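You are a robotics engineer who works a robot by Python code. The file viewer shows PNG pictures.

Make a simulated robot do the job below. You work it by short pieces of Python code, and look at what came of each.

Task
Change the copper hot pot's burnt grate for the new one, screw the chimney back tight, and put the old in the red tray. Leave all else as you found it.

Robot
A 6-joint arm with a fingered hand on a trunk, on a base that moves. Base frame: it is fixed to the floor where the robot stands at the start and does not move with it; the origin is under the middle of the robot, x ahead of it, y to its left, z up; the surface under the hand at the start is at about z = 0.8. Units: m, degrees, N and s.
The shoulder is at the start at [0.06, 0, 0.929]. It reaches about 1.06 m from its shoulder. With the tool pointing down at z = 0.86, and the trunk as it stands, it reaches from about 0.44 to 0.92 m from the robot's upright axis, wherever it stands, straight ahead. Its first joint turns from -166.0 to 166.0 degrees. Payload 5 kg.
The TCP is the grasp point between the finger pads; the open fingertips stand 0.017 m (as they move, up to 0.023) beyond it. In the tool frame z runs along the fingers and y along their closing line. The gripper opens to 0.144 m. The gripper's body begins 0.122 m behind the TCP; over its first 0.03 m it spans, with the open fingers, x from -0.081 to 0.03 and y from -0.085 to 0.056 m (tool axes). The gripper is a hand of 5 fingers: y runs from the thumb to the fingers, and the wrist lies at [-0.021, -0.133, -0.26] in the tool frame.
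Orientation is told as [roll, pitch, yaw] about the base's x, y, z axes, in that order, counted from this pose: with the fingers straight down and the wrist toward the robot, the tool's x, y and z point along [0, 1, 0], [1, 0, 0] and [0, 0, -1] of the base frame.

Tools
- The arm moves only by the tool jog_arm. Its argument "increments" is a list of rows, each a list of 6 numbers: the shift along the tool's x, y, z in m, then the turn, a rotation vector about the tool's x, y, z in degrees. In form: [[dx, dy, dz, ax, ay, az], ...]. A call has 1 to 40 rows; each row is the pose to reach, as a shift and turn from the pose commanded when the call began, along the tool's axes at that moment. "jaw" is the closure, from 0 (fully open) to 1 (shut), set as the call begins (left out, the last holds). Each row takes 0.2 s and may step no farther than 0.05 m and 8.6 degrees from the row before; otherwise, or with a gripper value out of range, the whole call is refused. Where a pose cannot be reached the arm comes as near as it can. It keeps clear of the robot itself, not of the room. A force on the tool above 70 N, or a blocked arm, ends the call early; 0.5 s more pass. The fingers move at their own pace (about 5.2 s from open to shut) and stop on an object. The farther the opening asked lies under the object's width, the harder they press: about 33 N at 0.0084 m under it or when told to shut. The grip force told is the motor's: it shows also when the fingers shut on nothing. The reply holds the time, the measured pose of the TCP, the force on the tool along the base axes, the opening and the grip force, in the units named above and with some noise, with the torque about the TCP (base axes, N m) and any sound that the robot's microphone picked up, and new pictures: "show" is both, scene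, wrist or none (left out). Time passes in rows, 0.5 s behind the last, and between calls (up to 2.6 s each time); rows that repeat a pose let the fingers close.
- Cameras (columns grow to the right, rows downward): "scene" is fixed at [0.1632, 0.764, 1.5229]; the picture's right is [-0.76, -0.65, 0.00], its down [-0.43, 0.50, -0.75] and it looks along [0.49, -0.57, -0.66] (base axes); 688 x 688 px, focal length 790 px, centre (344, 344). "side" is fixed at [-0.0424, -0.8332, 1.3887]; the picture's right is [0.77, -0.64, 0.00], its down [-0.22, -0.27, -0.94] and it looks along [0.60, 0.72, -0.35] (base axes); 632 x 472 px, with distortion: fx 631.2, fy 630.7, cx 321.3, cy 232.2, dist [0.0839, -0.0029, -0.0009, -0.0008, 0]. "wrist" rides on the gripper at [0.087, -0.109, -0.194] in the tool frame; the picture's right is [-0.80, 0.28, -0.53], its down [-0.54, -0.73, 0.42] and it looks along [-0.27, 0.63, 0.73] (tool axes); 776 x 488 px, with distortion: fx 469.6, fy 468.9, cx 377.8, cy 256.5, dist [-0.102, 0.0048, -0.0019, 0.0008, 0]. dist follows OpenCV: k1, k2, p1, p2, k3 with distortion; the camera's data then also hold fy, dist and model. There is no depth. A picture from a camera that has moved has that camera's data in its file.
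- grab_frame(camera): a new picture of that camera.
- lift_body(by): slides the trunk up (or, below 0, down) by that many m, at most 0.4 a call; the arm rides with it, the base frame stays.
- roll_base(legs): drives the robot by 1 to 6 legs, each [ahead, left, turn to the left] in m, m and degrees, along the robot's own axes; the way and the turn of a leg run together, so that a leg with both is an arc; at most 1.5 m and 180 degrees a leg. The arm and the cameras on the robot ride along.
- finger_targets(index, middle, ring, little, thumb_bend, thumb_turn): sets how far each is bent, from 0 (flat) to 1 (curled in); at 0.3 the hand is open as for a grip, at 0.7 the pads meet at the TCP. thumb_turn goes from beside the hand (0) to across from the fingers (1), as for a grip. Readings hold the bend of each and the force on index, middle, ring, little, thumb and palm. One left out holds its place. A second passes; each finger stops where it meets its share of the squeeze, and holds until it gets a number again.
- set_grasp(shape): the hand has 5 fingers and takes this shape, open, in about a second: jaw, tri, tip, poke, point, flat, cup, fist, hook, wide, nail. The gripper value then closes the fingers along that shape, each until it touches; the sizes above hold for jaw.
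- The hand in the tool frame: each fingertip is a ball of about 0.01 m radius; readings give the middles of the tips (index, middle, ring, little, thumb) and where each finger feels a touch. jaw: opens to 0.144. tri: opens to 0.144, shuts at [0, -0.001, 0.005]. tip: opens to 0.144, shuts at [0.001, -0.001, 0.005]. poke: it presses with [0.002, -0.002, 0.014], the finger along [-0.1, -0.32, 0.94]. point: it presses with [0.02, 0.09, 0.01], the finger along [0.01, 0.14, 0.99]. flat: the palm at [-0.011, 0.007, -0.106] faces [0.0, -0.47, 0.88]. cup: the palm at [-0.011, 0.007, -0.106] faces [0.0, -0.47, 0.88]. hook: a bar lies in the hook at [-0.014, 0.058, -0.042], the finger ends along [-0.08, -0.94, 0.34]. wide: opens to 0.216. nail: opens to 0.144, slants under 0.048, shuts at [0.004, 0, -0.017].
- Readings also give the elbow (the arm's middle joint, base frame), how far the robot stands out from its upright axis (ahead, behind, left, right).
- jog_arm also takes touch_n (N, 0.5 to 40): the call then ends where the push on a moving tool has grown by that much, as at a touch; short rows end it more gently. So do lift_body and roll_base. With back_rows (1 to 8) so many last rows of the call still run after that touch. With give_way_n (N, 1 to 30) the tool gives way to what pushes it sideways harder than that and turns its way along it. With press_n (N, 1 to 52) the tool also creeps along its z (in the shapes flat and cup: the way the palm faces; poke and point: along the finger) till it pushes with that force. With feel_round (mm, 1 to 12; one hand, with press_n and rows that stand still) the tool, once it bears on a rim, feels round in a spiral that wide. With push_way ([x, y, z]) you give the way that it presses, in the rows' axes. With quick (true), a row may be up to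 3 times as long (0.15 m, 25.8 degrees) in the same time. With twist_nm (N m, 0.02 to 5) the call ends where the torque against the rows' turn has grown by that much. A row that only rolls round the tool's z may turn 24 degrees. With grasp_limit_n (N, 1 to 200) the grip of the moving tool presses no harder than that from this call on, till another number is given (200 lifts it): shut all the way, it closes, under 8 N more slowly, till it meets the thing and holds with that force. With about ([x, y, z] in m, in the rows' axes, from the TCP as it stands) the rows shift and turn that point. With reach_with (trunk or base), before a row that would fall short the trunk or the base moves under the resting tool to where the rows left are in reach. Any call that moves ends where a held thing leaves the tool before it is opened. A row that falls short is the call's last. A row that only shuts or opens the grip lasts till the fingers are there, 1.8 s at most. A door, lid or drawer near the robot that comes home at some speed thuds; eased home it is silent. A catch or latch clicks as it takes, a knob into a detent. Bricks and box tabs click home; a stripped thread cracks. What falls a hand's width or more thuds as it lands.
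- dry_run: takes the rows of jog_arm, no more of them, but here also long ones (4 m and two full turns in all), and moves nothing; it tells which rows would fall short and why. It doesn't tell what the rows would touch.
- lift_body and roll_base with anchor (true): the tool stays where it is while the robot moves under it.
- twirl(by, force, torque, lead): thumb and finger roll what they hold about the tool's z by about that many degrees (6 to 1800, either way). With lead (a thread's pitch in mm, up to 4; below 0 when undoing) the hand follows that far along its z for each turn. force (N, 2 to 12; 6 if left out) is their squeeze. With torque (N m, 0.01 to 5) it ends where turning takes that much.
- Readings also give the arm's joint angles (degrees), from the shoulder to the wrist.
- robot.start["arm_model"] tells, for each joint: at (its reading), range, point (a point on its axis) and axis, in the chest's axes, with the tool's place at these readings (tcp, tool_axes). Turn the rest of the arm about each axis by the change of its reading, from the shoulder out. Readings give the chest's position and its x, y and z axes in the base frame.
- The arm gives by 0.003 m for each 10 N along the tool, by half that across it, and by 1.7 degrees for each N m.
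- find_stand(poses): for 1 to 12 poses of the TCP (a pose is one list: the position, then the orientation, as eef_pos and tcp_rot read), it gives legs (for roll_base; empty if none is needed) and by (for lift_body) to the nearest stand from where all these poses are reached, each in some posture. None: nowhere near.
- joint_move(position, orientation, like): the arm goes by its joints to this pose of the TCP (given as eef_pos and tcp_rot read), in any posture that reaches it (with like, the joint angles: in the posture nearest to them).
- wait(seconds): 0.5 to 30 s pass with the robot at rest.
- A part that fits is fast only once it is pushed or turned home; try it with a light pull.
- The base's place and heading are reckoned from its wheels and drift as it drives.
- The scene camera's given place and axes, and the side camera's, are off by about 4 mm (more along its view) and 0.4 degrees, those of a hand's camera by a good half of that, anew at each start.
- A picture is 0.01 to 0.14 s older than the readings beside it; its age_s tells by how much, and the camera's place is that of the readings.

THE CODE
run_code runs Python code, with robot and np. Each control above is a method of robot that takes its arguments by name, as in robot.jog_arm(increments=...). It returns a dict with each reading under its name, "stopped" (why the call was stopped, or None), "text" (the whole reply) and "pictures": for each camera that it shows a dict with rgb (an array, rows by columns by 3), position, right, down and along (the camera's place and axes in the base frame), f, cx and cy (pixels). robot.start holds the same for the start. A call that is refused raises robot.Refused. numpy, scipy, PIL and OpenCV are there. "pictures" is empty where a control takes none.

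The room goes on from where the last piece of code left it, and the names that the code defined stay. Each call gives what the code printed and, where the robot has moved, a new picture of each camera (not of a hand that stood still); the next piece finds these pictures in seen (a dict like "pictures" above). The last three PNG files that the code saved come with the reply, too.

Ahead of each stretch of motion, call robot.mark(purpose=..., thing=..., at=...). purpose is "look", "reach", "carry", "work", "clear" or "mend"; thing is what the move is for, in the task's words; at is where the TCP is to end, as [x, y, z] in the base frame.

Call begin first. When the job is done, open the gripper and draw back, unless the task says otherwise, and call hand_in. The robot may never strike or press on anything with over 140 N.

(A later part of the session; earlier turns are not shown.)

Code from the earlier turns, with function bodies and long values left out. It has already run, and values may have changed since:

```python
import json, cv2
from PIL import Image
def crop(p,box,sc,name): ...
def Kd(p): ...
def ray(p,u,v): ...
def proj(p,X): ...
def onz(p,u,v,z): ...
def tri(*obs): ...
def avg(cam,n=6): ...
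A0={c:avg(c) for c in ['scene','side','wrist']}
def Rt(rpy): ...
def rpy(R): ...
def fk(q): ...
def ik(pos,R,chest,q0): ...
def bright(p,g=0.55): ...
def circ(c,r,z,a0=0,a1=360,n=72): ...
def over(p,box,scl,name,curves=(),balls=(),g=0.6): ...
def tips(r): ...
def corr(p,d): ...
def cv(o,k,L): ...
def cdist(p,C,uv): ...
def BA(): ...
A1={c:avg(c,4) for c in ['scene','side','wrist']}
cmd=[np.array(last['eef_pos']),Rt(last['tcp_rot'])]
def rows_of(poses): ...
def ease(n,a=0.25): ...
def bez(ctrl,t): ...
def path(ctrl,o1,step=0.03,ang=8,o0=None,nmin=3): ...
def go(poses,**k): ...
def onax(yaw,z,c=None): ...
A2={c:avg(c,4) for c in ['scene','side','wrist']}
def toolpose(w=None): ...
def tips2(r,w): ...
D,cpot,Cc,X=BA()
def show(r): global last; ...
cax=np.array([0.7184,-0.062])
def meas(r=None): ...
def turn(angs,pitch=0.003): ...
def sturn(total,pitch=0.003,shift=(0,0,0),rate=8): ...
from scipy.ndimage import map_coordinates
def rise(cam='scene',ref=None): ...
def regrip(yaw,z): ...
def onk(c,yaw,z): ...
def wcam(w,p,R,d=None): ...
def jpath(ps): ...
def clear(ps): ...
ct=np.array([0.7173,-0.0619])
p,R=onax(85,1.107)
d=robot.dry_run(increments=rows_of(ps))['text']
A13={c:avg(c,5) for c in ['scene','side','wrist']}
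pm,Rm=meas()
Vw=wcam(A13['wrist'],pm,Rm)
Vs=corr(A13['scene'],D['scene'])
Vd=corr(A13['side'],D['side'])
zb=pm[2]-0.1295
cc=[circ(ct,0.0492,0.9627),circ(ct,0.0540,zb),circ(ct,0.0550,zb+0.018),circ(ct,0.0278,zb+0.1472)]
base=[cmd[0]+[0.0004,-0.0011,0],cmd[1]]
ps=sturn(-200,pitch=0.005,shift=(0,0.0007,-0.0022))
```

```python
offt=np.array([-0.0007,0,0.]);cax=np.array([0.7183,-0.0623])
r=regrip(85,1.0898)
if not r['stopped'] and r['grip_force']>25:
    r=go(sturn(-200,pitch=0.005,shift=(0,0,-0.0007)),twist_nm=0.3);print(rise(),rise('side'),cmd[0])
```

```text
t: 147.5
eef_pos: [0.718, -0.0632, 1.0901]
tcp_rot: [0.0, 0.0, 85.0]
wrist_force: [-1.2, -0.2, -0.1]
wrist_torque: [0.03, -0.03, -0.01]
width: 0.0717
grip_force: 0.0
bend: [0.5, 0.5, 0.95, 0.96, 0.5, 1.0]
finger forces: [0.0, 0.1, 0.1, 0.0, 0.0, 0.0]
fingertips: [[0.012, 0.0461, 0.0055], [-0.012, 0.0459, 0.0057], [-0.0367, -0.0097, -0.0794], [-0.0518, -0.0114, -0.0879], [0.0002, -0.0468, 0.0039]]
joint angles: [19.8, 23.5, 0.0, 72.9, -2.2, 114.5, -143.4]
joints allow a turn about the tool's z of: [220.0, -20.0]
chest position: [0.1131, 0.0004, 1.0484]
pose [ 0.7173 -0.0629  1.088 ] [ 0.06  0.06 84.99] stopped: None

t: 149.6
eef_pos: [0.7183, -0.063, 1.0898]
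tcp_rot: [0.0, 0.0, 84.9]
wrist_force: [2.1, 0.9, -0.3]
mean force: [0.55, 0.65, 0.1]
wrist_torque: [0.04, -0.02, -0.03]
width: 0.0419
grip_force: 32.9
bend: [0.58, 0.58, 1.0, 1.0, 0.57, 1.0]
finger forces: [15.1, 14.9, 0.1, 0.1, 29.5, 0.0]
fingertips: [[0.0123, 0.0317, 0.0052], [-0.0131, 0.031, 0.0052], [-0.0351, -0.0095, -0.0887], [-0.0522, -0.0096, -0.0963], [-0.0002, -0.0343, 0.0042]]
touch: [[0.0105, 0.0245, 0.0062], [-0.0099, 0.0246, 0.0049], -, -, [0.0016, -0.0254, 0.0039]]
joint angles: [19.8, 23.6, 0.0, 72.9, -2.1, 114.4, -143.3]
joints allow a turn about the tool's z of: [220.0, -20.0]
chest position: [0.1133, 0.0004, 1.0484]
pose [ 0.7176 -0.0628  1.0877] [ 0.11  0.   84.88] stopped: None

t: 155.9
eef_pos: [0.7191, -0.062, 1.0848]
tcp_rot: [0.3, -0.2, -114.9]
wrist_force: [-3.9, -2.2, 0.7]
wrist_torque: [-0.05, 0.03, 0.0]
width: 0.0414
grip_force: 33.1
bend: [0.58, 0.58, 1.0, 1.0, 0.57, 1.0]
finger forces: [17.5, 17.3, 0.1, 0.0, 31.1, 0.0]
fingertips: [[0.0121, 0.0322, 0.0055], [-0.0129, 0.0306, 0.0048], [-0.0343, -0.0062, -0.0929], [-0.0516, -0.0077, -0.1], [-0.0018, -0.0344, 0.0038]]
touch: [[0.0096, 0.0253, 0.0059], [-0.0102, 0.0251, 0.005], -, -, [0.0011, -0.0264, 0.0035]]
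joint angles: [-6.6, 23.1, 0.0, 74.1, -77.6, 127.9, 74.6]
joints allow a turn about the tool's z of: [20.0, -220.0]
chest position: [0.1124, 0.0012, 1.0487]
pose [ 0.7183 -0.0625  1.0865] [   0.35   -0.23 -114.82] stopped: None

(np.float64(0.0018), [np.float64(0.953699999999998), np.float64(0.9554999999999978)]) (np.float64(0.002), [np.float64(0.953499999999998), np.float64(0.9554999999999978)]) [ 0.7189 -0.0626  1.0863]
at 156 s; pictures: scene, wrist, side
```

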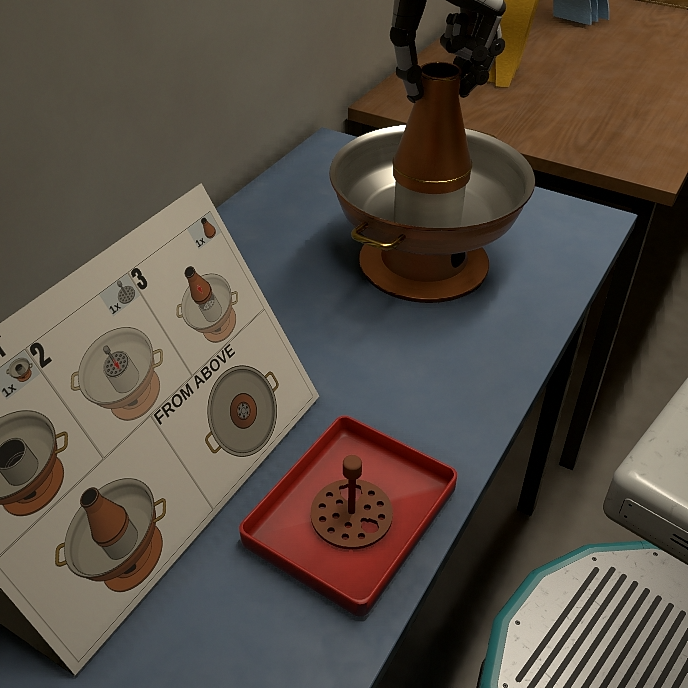

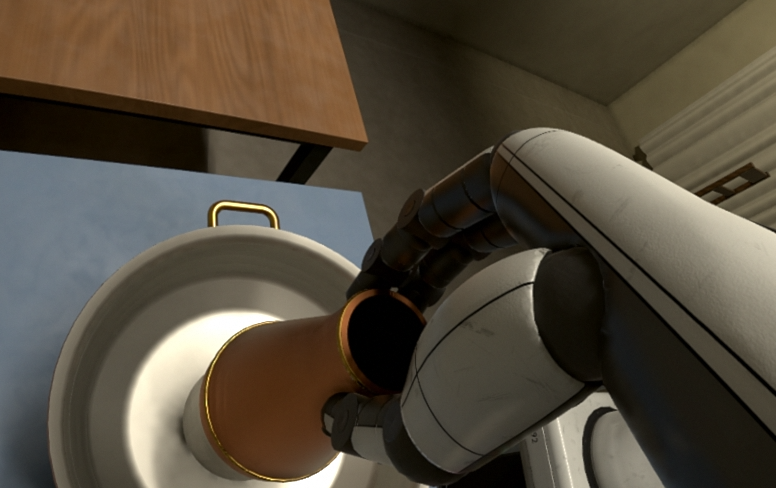

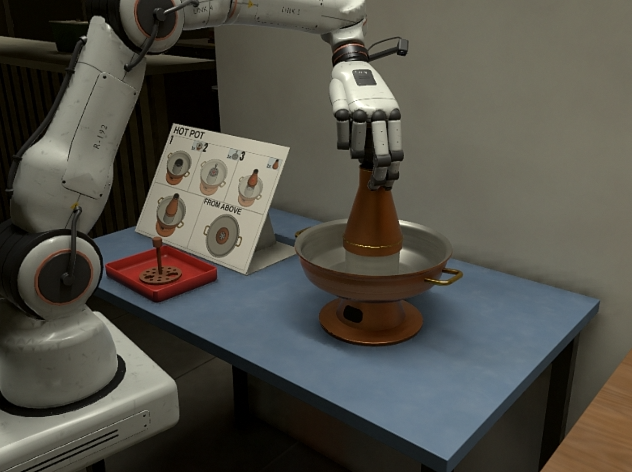

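```python
cax=np.array([0.7181,-0.0624])
r=regrip(70,1.087)
if not r['stopped'] and r['grip_force']>25:
    b3=list(cmd)
    an=-np.cumsum([2,5]+[8]*11+[6,5,4,3,3]+[2]*22);print(an[-1],len(an))
    r=go(turn(an,0.005),twist_nm=0.35);print(rise(),rise('side'),cmd[0])
```

```text
t: 164.3
eef_pos: [0.7187, -0.0612, 1.0854]
tcp_rot: [0.1, -0.2, 70.1]
wrist_force: [0.7, -0.7, 0.3]
wrist_torque: [0.03, 0.04, 0.02]
width: 0.072
grip_force: 0.1
bend: [0.5, 0.5, 0.95, 0.96, 0.5, 1.0]
finger forces: [0.1, 0.1, 0.0, 0.0, 0.0, 0.1]
fingertips: [[0.0119, 0.0463, 0.0064], [-0.0129, 0.0466, 0.0058], [-0.0349, -0.0094, -0.0799], [-0.0511, -0.0115, -0.0878], [-0.0003, -0.0473, 0.0035]]
joint angles: [20.7, 17.7, 0.0, 81.5, 6.7, 99.9, -126.8]
joints allow a turn about the tool's z of: [210.0, -30.0]
chest position: [0.1128, 0.0007, 1.0486]
pose [ 0.718  -0.0609  1.0864] [ 0.15 -0.13 70.1 ] stopped: None

t: 166.4
eef_pos: [0.7183, -0.0613, 1.0849]
tcp_rot: [0.2, -0.2, 70.0]
wrist_force: [-1.2, -1.7, 0.0]
mean force: [0.02, 0.09, 0.21]
wrist_torque: [0.04, 0.03, -0.04]
width: 0.0409
grip_force: 33.1
bend: [0.59, 0.59, 1.0, 1.0, 0.56, 1.0]
finger forces: [14.7, 13.5, 0.1, 0.1, 31.3, 0.0]
fingertips: [[0.013, 0.0299, 0.0052], [-0.0128, 0.0298, 0.0048], [-0.0348, -0.0097, -0.0892], [-0.052, -0.0094, -0.0966], [-0.0001, -0.0353, 0.0037]]
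touch: [[0.009, 0.0248, 0.0062], [-0.01, 0.0245, 0.0048], -, -, [0.0005, -0.0267, 0.0034]]
joint angles: [20.7, 17.7, 0.0, 81.6, 6.6, 100.0, -126.7]
joints allow a turn about the tool's z of: [210.0, -30.0]
chest position: [0.1127, 0.0007, 1.0486]
pose [ 0.7176 -0.0609  1.086 ] [ 0.28 -0.09 70.04] stopped: None

-160 40
t: 174.1
eef_pos: [0.7189, -0.061, 1.0843]
tcp_rot: [0.2, -0.5, -63.9]
wrist_force: [0.8, -3.2, 0.1]
wrist_torque: [0.02, 0.02, 0.27]
width: 0.0401
grip_force: 33.0
bend: [0.59, 0.59, 1.0, 1.0, 0.56, 1.0]
finger forces: [19.4, 15.1, 0.1, 0.0, 31.5, 0.0]
fingertips: [[0.013, 0.0299, 0.0052], [-0.013, 0.031, 0.0048], [-0.0366, -0.007, -0.093], [-0.0527, -0.0076, -0.1004], [-0.0004, -0.0344, 0.0042]]
touch: [[0.0087, 0.0242, 0.0055], [-0.0097, 0.0234, 0.0049], -, -, [0.001, -0.0266, 0.0046]]
joint angles: [-5.8, 3.6, 0.0, 99.6, -60.7, 79.3, 59.7]
joints allow a turn about the tool's z of: [80.0, -170.0]
chest position: [0.1125, 0.0009, 1.0486]
stopped in row 28: the torque grew by the amount asked; the commanded pose is now the measured one
pose [ 0.7188 -0.0634  1.0831] [  0.3   -0.38 -63.87] stopped: stopped in row 28: the torque grew by the amount asked; the commanded pose is now the measured one

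(np.float64(0.0), [np.float64(0.953699999999998), np.float64(0.953699999999998)]) (np.float64(0.0002), [np.float64(0.953599999999998), np.float64(0.953799999999998)]) [ 0.7189 -0.061   1.0843]
at 174 s; pictures: scene, wrist, side
```

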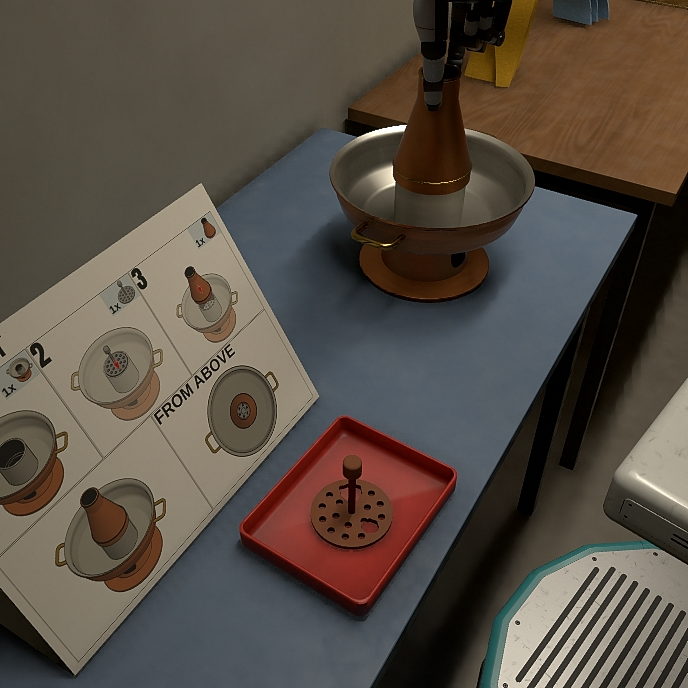

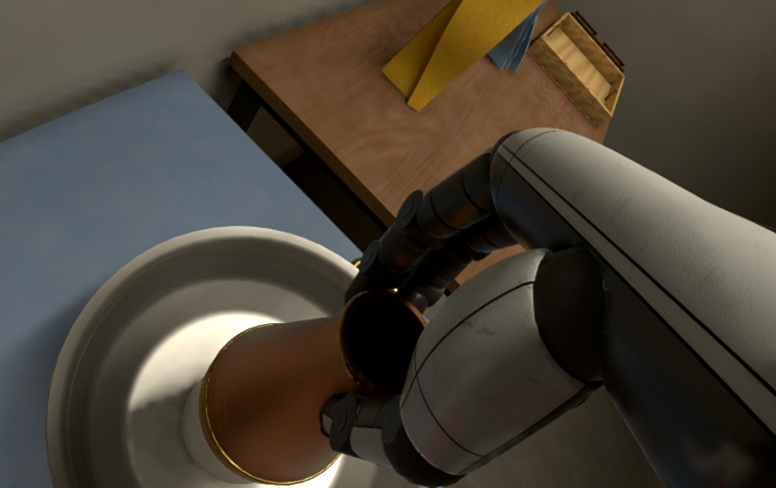

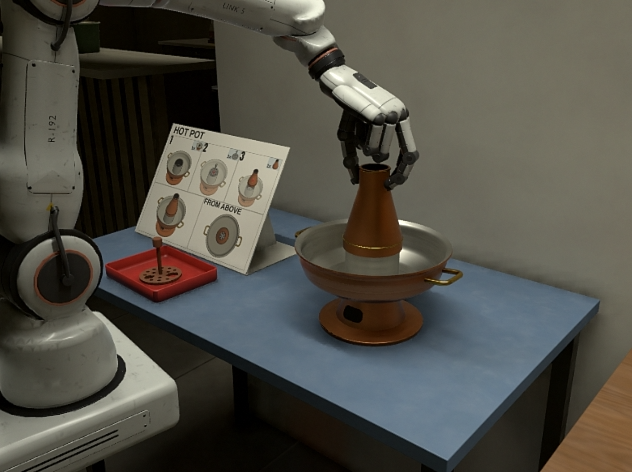

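```python
cmd[:]=[np.r_[onax(-63.9,1.0837)[0]],Rt([0.25,-0.4,-63.9])]
b4=list(cmd)
r=go(turn(-np.arange(1,15)*1.0,0.005),twist_nm=0.33);print(rise(),rise('side'))
def potturn():
    a=avg('scene',3)['f32'].mean(2).astype(np.float32);b=A1['scene']['f32'].mean(2).astype(np.float32)
    m=cv2.matchTemplate(a[210:262,338:418],b[222:250,350:406],cv2.TM_CCOEFF_NORMED);return cv2.minMaxLoc(m)[1],np.array(cv2.minMaxLoc(m)[3])-12
print(potturn())
```

```text
t: 176.9
eef_pos: [0.7193, -0.061, 1.0844]
tcp_rot: [0.5, 0.0, -72.9]
wrist_force: [0.2, -2.9, 0.3]
wrist_torque: [-0.01, -0.04, 0.47]
width: 0.0391
grip_force: 33.4
bend: [0.59, 0.59, 1.0, 1.0, 0.6, 1.0]
finger forces: [20.5, 15.3, 0.1, 0.0, 31.4, 0.0]
fingertips: [[0.0125, 0.0296, 0.0057], [-0.013, 0.031, 0.0048], [-0.0366, -0.007, -0.093], [-0.0527, -0.0076, -0.1004], [-0.0004, -0.0344, 0.0042]]
touch: [[0.009, 0.0247, 0.006], [-0.0095, 0.0239, 0.0051], -, -, [-0.0001, -0.0276, 0.0037]]
joint angles: [-6.6, 6.7, 0.0, 95.8, -63.6, 87.3, 64.2]
joints allow a turn about the tool's z of: [70.0, -180.0]
chest position: [0.1126, 0.001, 1.0486]
stopped in row 12: the torque grew by the amount asked; the commanded pose is now the measured one
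pose [ 0.7184 -0.0631  1.083 ] [  0.47   0.01 -72.77] stopped: stopped in row 12: the torque grew by the amount asked; the commanded pose is now the measured one

(np.float64(-0.0001), [np.float64(0.953699999999998), np.float64(0.953599999999998)]) (np.float64(0.0001), [np.float64(0.953599999999998), np.float64(0.953699999999998)])
(0.9665969014167786, array([0, 0]))
at 177 s; pictures: scene, wrist, side
```

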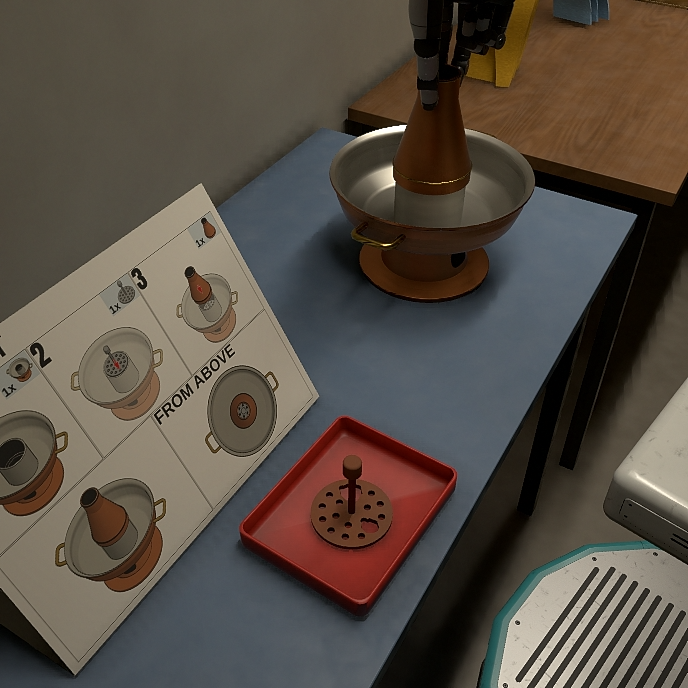

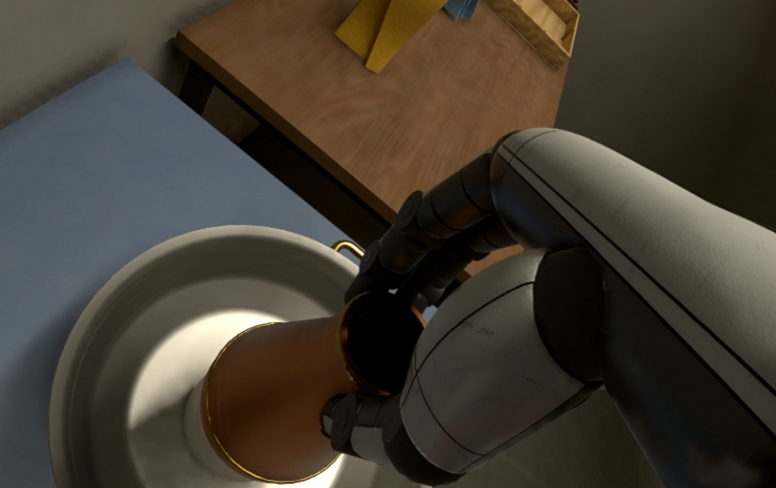

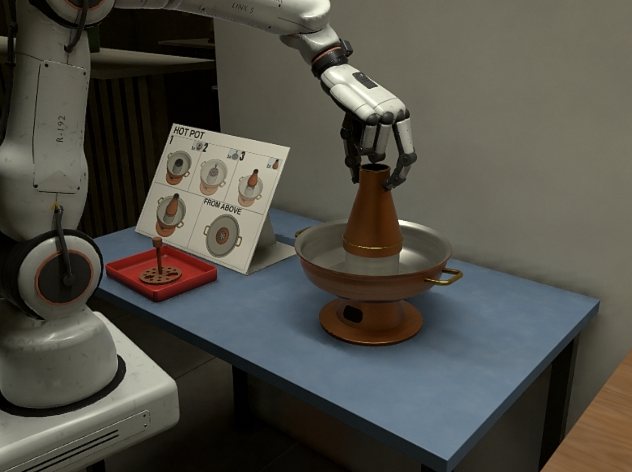

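```python
A14={c:avg(c,8) for c in ['scene','side']}
def edgez(A,cam,z0,r,ch,sgn,half=0.004,a0=-45,a1=45):
    v=corr(A[cam],D[cam]);az=np.degrees(np.arctan2(*(v['position'][:2]-ct)[::-1]))
    zs=np.arange(z0-half,z0+half,0.00005);g=A[cam]['f32'][...,ch]
    pr=np.array([map_coordinates(g,(proj(v,circ(ct,r,z,az+a0,az+a1,80))-.5).T[::-1],order=1).mean() for z in zs])
    d=np.maximum(sgn*np.gradient(pr),0);d=np.maximum(d-0.3*d.max(),0)
    return round(1000*(zs*d).sum()/d.sum(),3)
for cam in ('scene','side'):
    for nm,A in (('A0',A0),('A1',A1),('A2',A2),('now',A14)):
        print(cam,nm,[edgez(A,cam,0.9537,0.0546,ch,-1) for ch in (1,2)],edgez(A,cam,0.9537,0.0546,2,-1,a0=-60,a1=-10),edgez(A,cam,0.9537,0.0546,2,-1,a0=10,a1=60))
```

```text
scene A0 [np.float64(954.272), np.float64(954.282)] 954.281 954.275
scene A1 [np.float64(954.26), np.float64(954.274)] 954.277 954.272
scene A2 [np.float64(954.275), np.float64(954.286)] 954.281 954.278
scene now [np.float64(954.204), np.float64(954.216)] 954.076 954.248
side A0 [np.float64(953.646), np.float64(953.698)] 953.695 953.832
side A1 [np.float64(953.662), np.float64(953.718)] 953.689 953.826
side A2 [np.float64(953.652), np.float64(953.709)] 953.658 953.825
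side now [np.float64(953.7), np.float64(953.753)] 953.694 953.872
at 177 s; pictures: none, as the robot has not moved
```

```python
cmd[:]=list(meas())
pe=np.array([0.60,-0.04,1.20])
robot.mark(purpose='clear',thing='chimney',at=[float(v) for v in pe])
ps=path([cmd[0]+[0,0,0.08],cmd[0]+[0,0,0.12],cmd[0]+[-0.02,0,0.12],pe],[0,0,-50],step=0.02)
print(np.array([[np.linalg.norm(q[:2]-cax),q[2]] for q,_ in ps]).T,jpath(ps))
r=go([tuple(cmd)]*2+ps,jaw=0)
A15={c:avg(c,6) for c in ['scene','side']}
for cam in A15: print(cam,edgez(A1,cam,0.9537,0.0546,2,-1),edgez(A15,cam,0.9537,0.0546,2,-1))
print(potturn())
Image.fromarray(np.clip(np.abs(A15['scene']['f32']-A1['scene']['f32'])*4,0,255).astype(np.uint8)).save('a.png')
```

```text
[[0.0008 0.0008 0.0008 0.0005 0.0012 0.0048 0.0145 0.0315 0.0506 0.0699
  0.0893 0.1064 0.1168 0.1202]
 [1.0871 1.0975 1.1147 1.134  1.1533 1.1723 1.1888 1.1977 1.2006 1.2012
  1.201  1.2005 1.2001 1.2   ]] (array([ -8., -19.,   0., 105., -58.,  89.,  36.]), array([0.5, 3.5, 0. , 3.3, 0.8, 1. , 3.9]), np.float64(87.3), np.float64(0.0))
t: 183.0
eef_pos: [0.6, -0.0393, 1.2005]
tcp_rot: [0.0, -0.2, -50.9]
wrist_force: [0.8, -0.8, 0.0]
wrist_torque: [0.01, -0.01, 0.01]
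width: 0.141
grip_force: 0.1
bend: [0.31, 0.3, 0.95, 0.96, 0.25, 0.98]
finger forces: [0.0, 0.1, 0.1, 0.0, 0.0, 0.0]
fingertips: [[0.0118, 0.0801, 0.005], [-0.0121, 0.0811, 0.0065], [-0.0353, -0.0101, -0.0787], [-0.0518, -0.011, -0.0878], [-0.0002, -0.0823, 0.0029]]
joint angles: [-8.6, -18.5, 0.0, 105.0, -59.0, 89.6, 36.5]
joints allow a turn about the tool's z of: [70.0, -150.0]
chest position: [0.1116, 0.0012, 1.048]
pose [ 0.5989 -0.04    1.1997] [  0.08  -0.12 -50.78] stopped: None

scene 954.274 954.212
side 953.718 953.745
(0.9699277877807617, array([0, 0]))
at 183 s; pictures: scene, wrist, side, a.png
```

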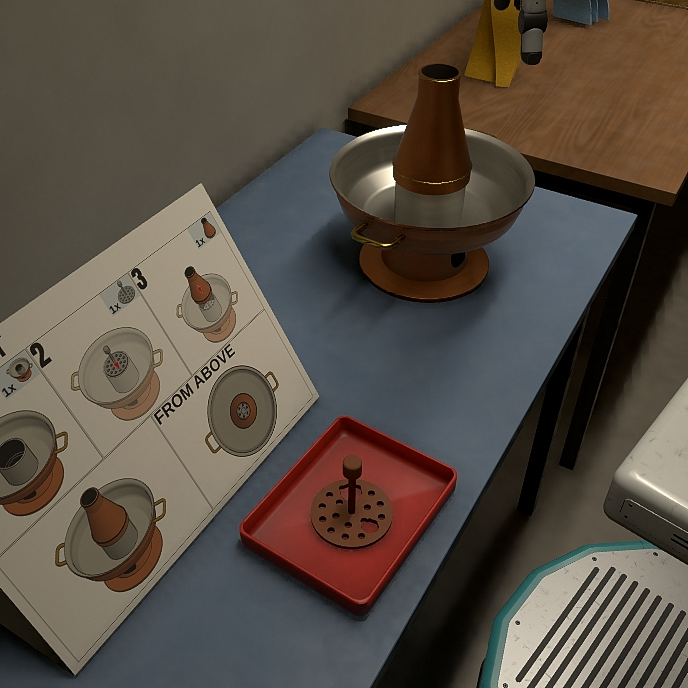

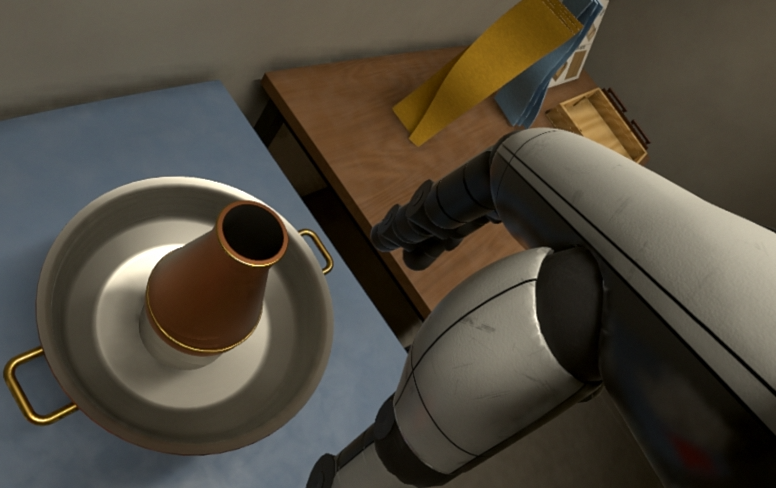

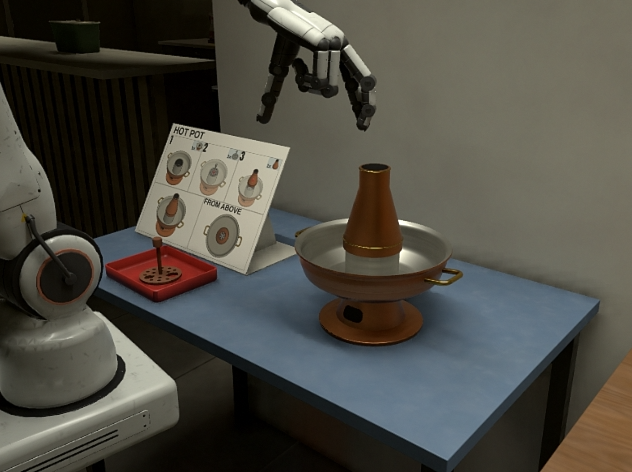

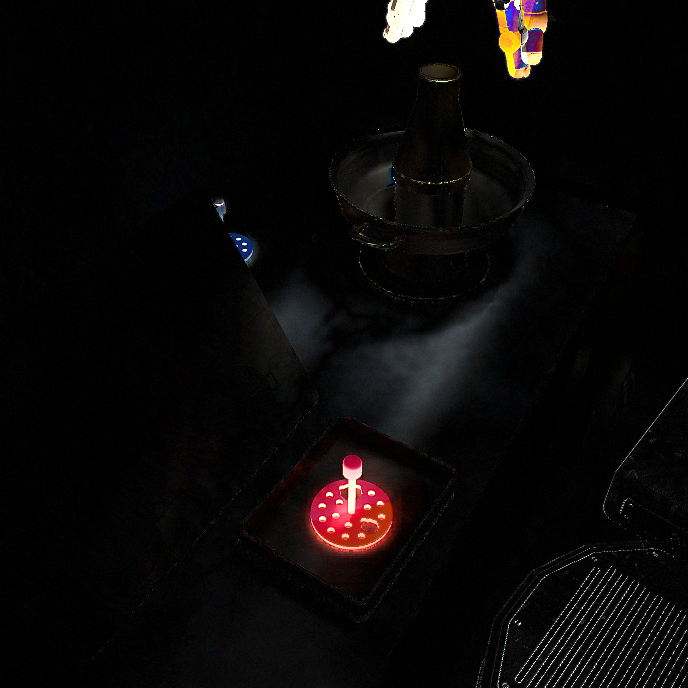

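Request:
hand_in()

```text
Handed in.
```

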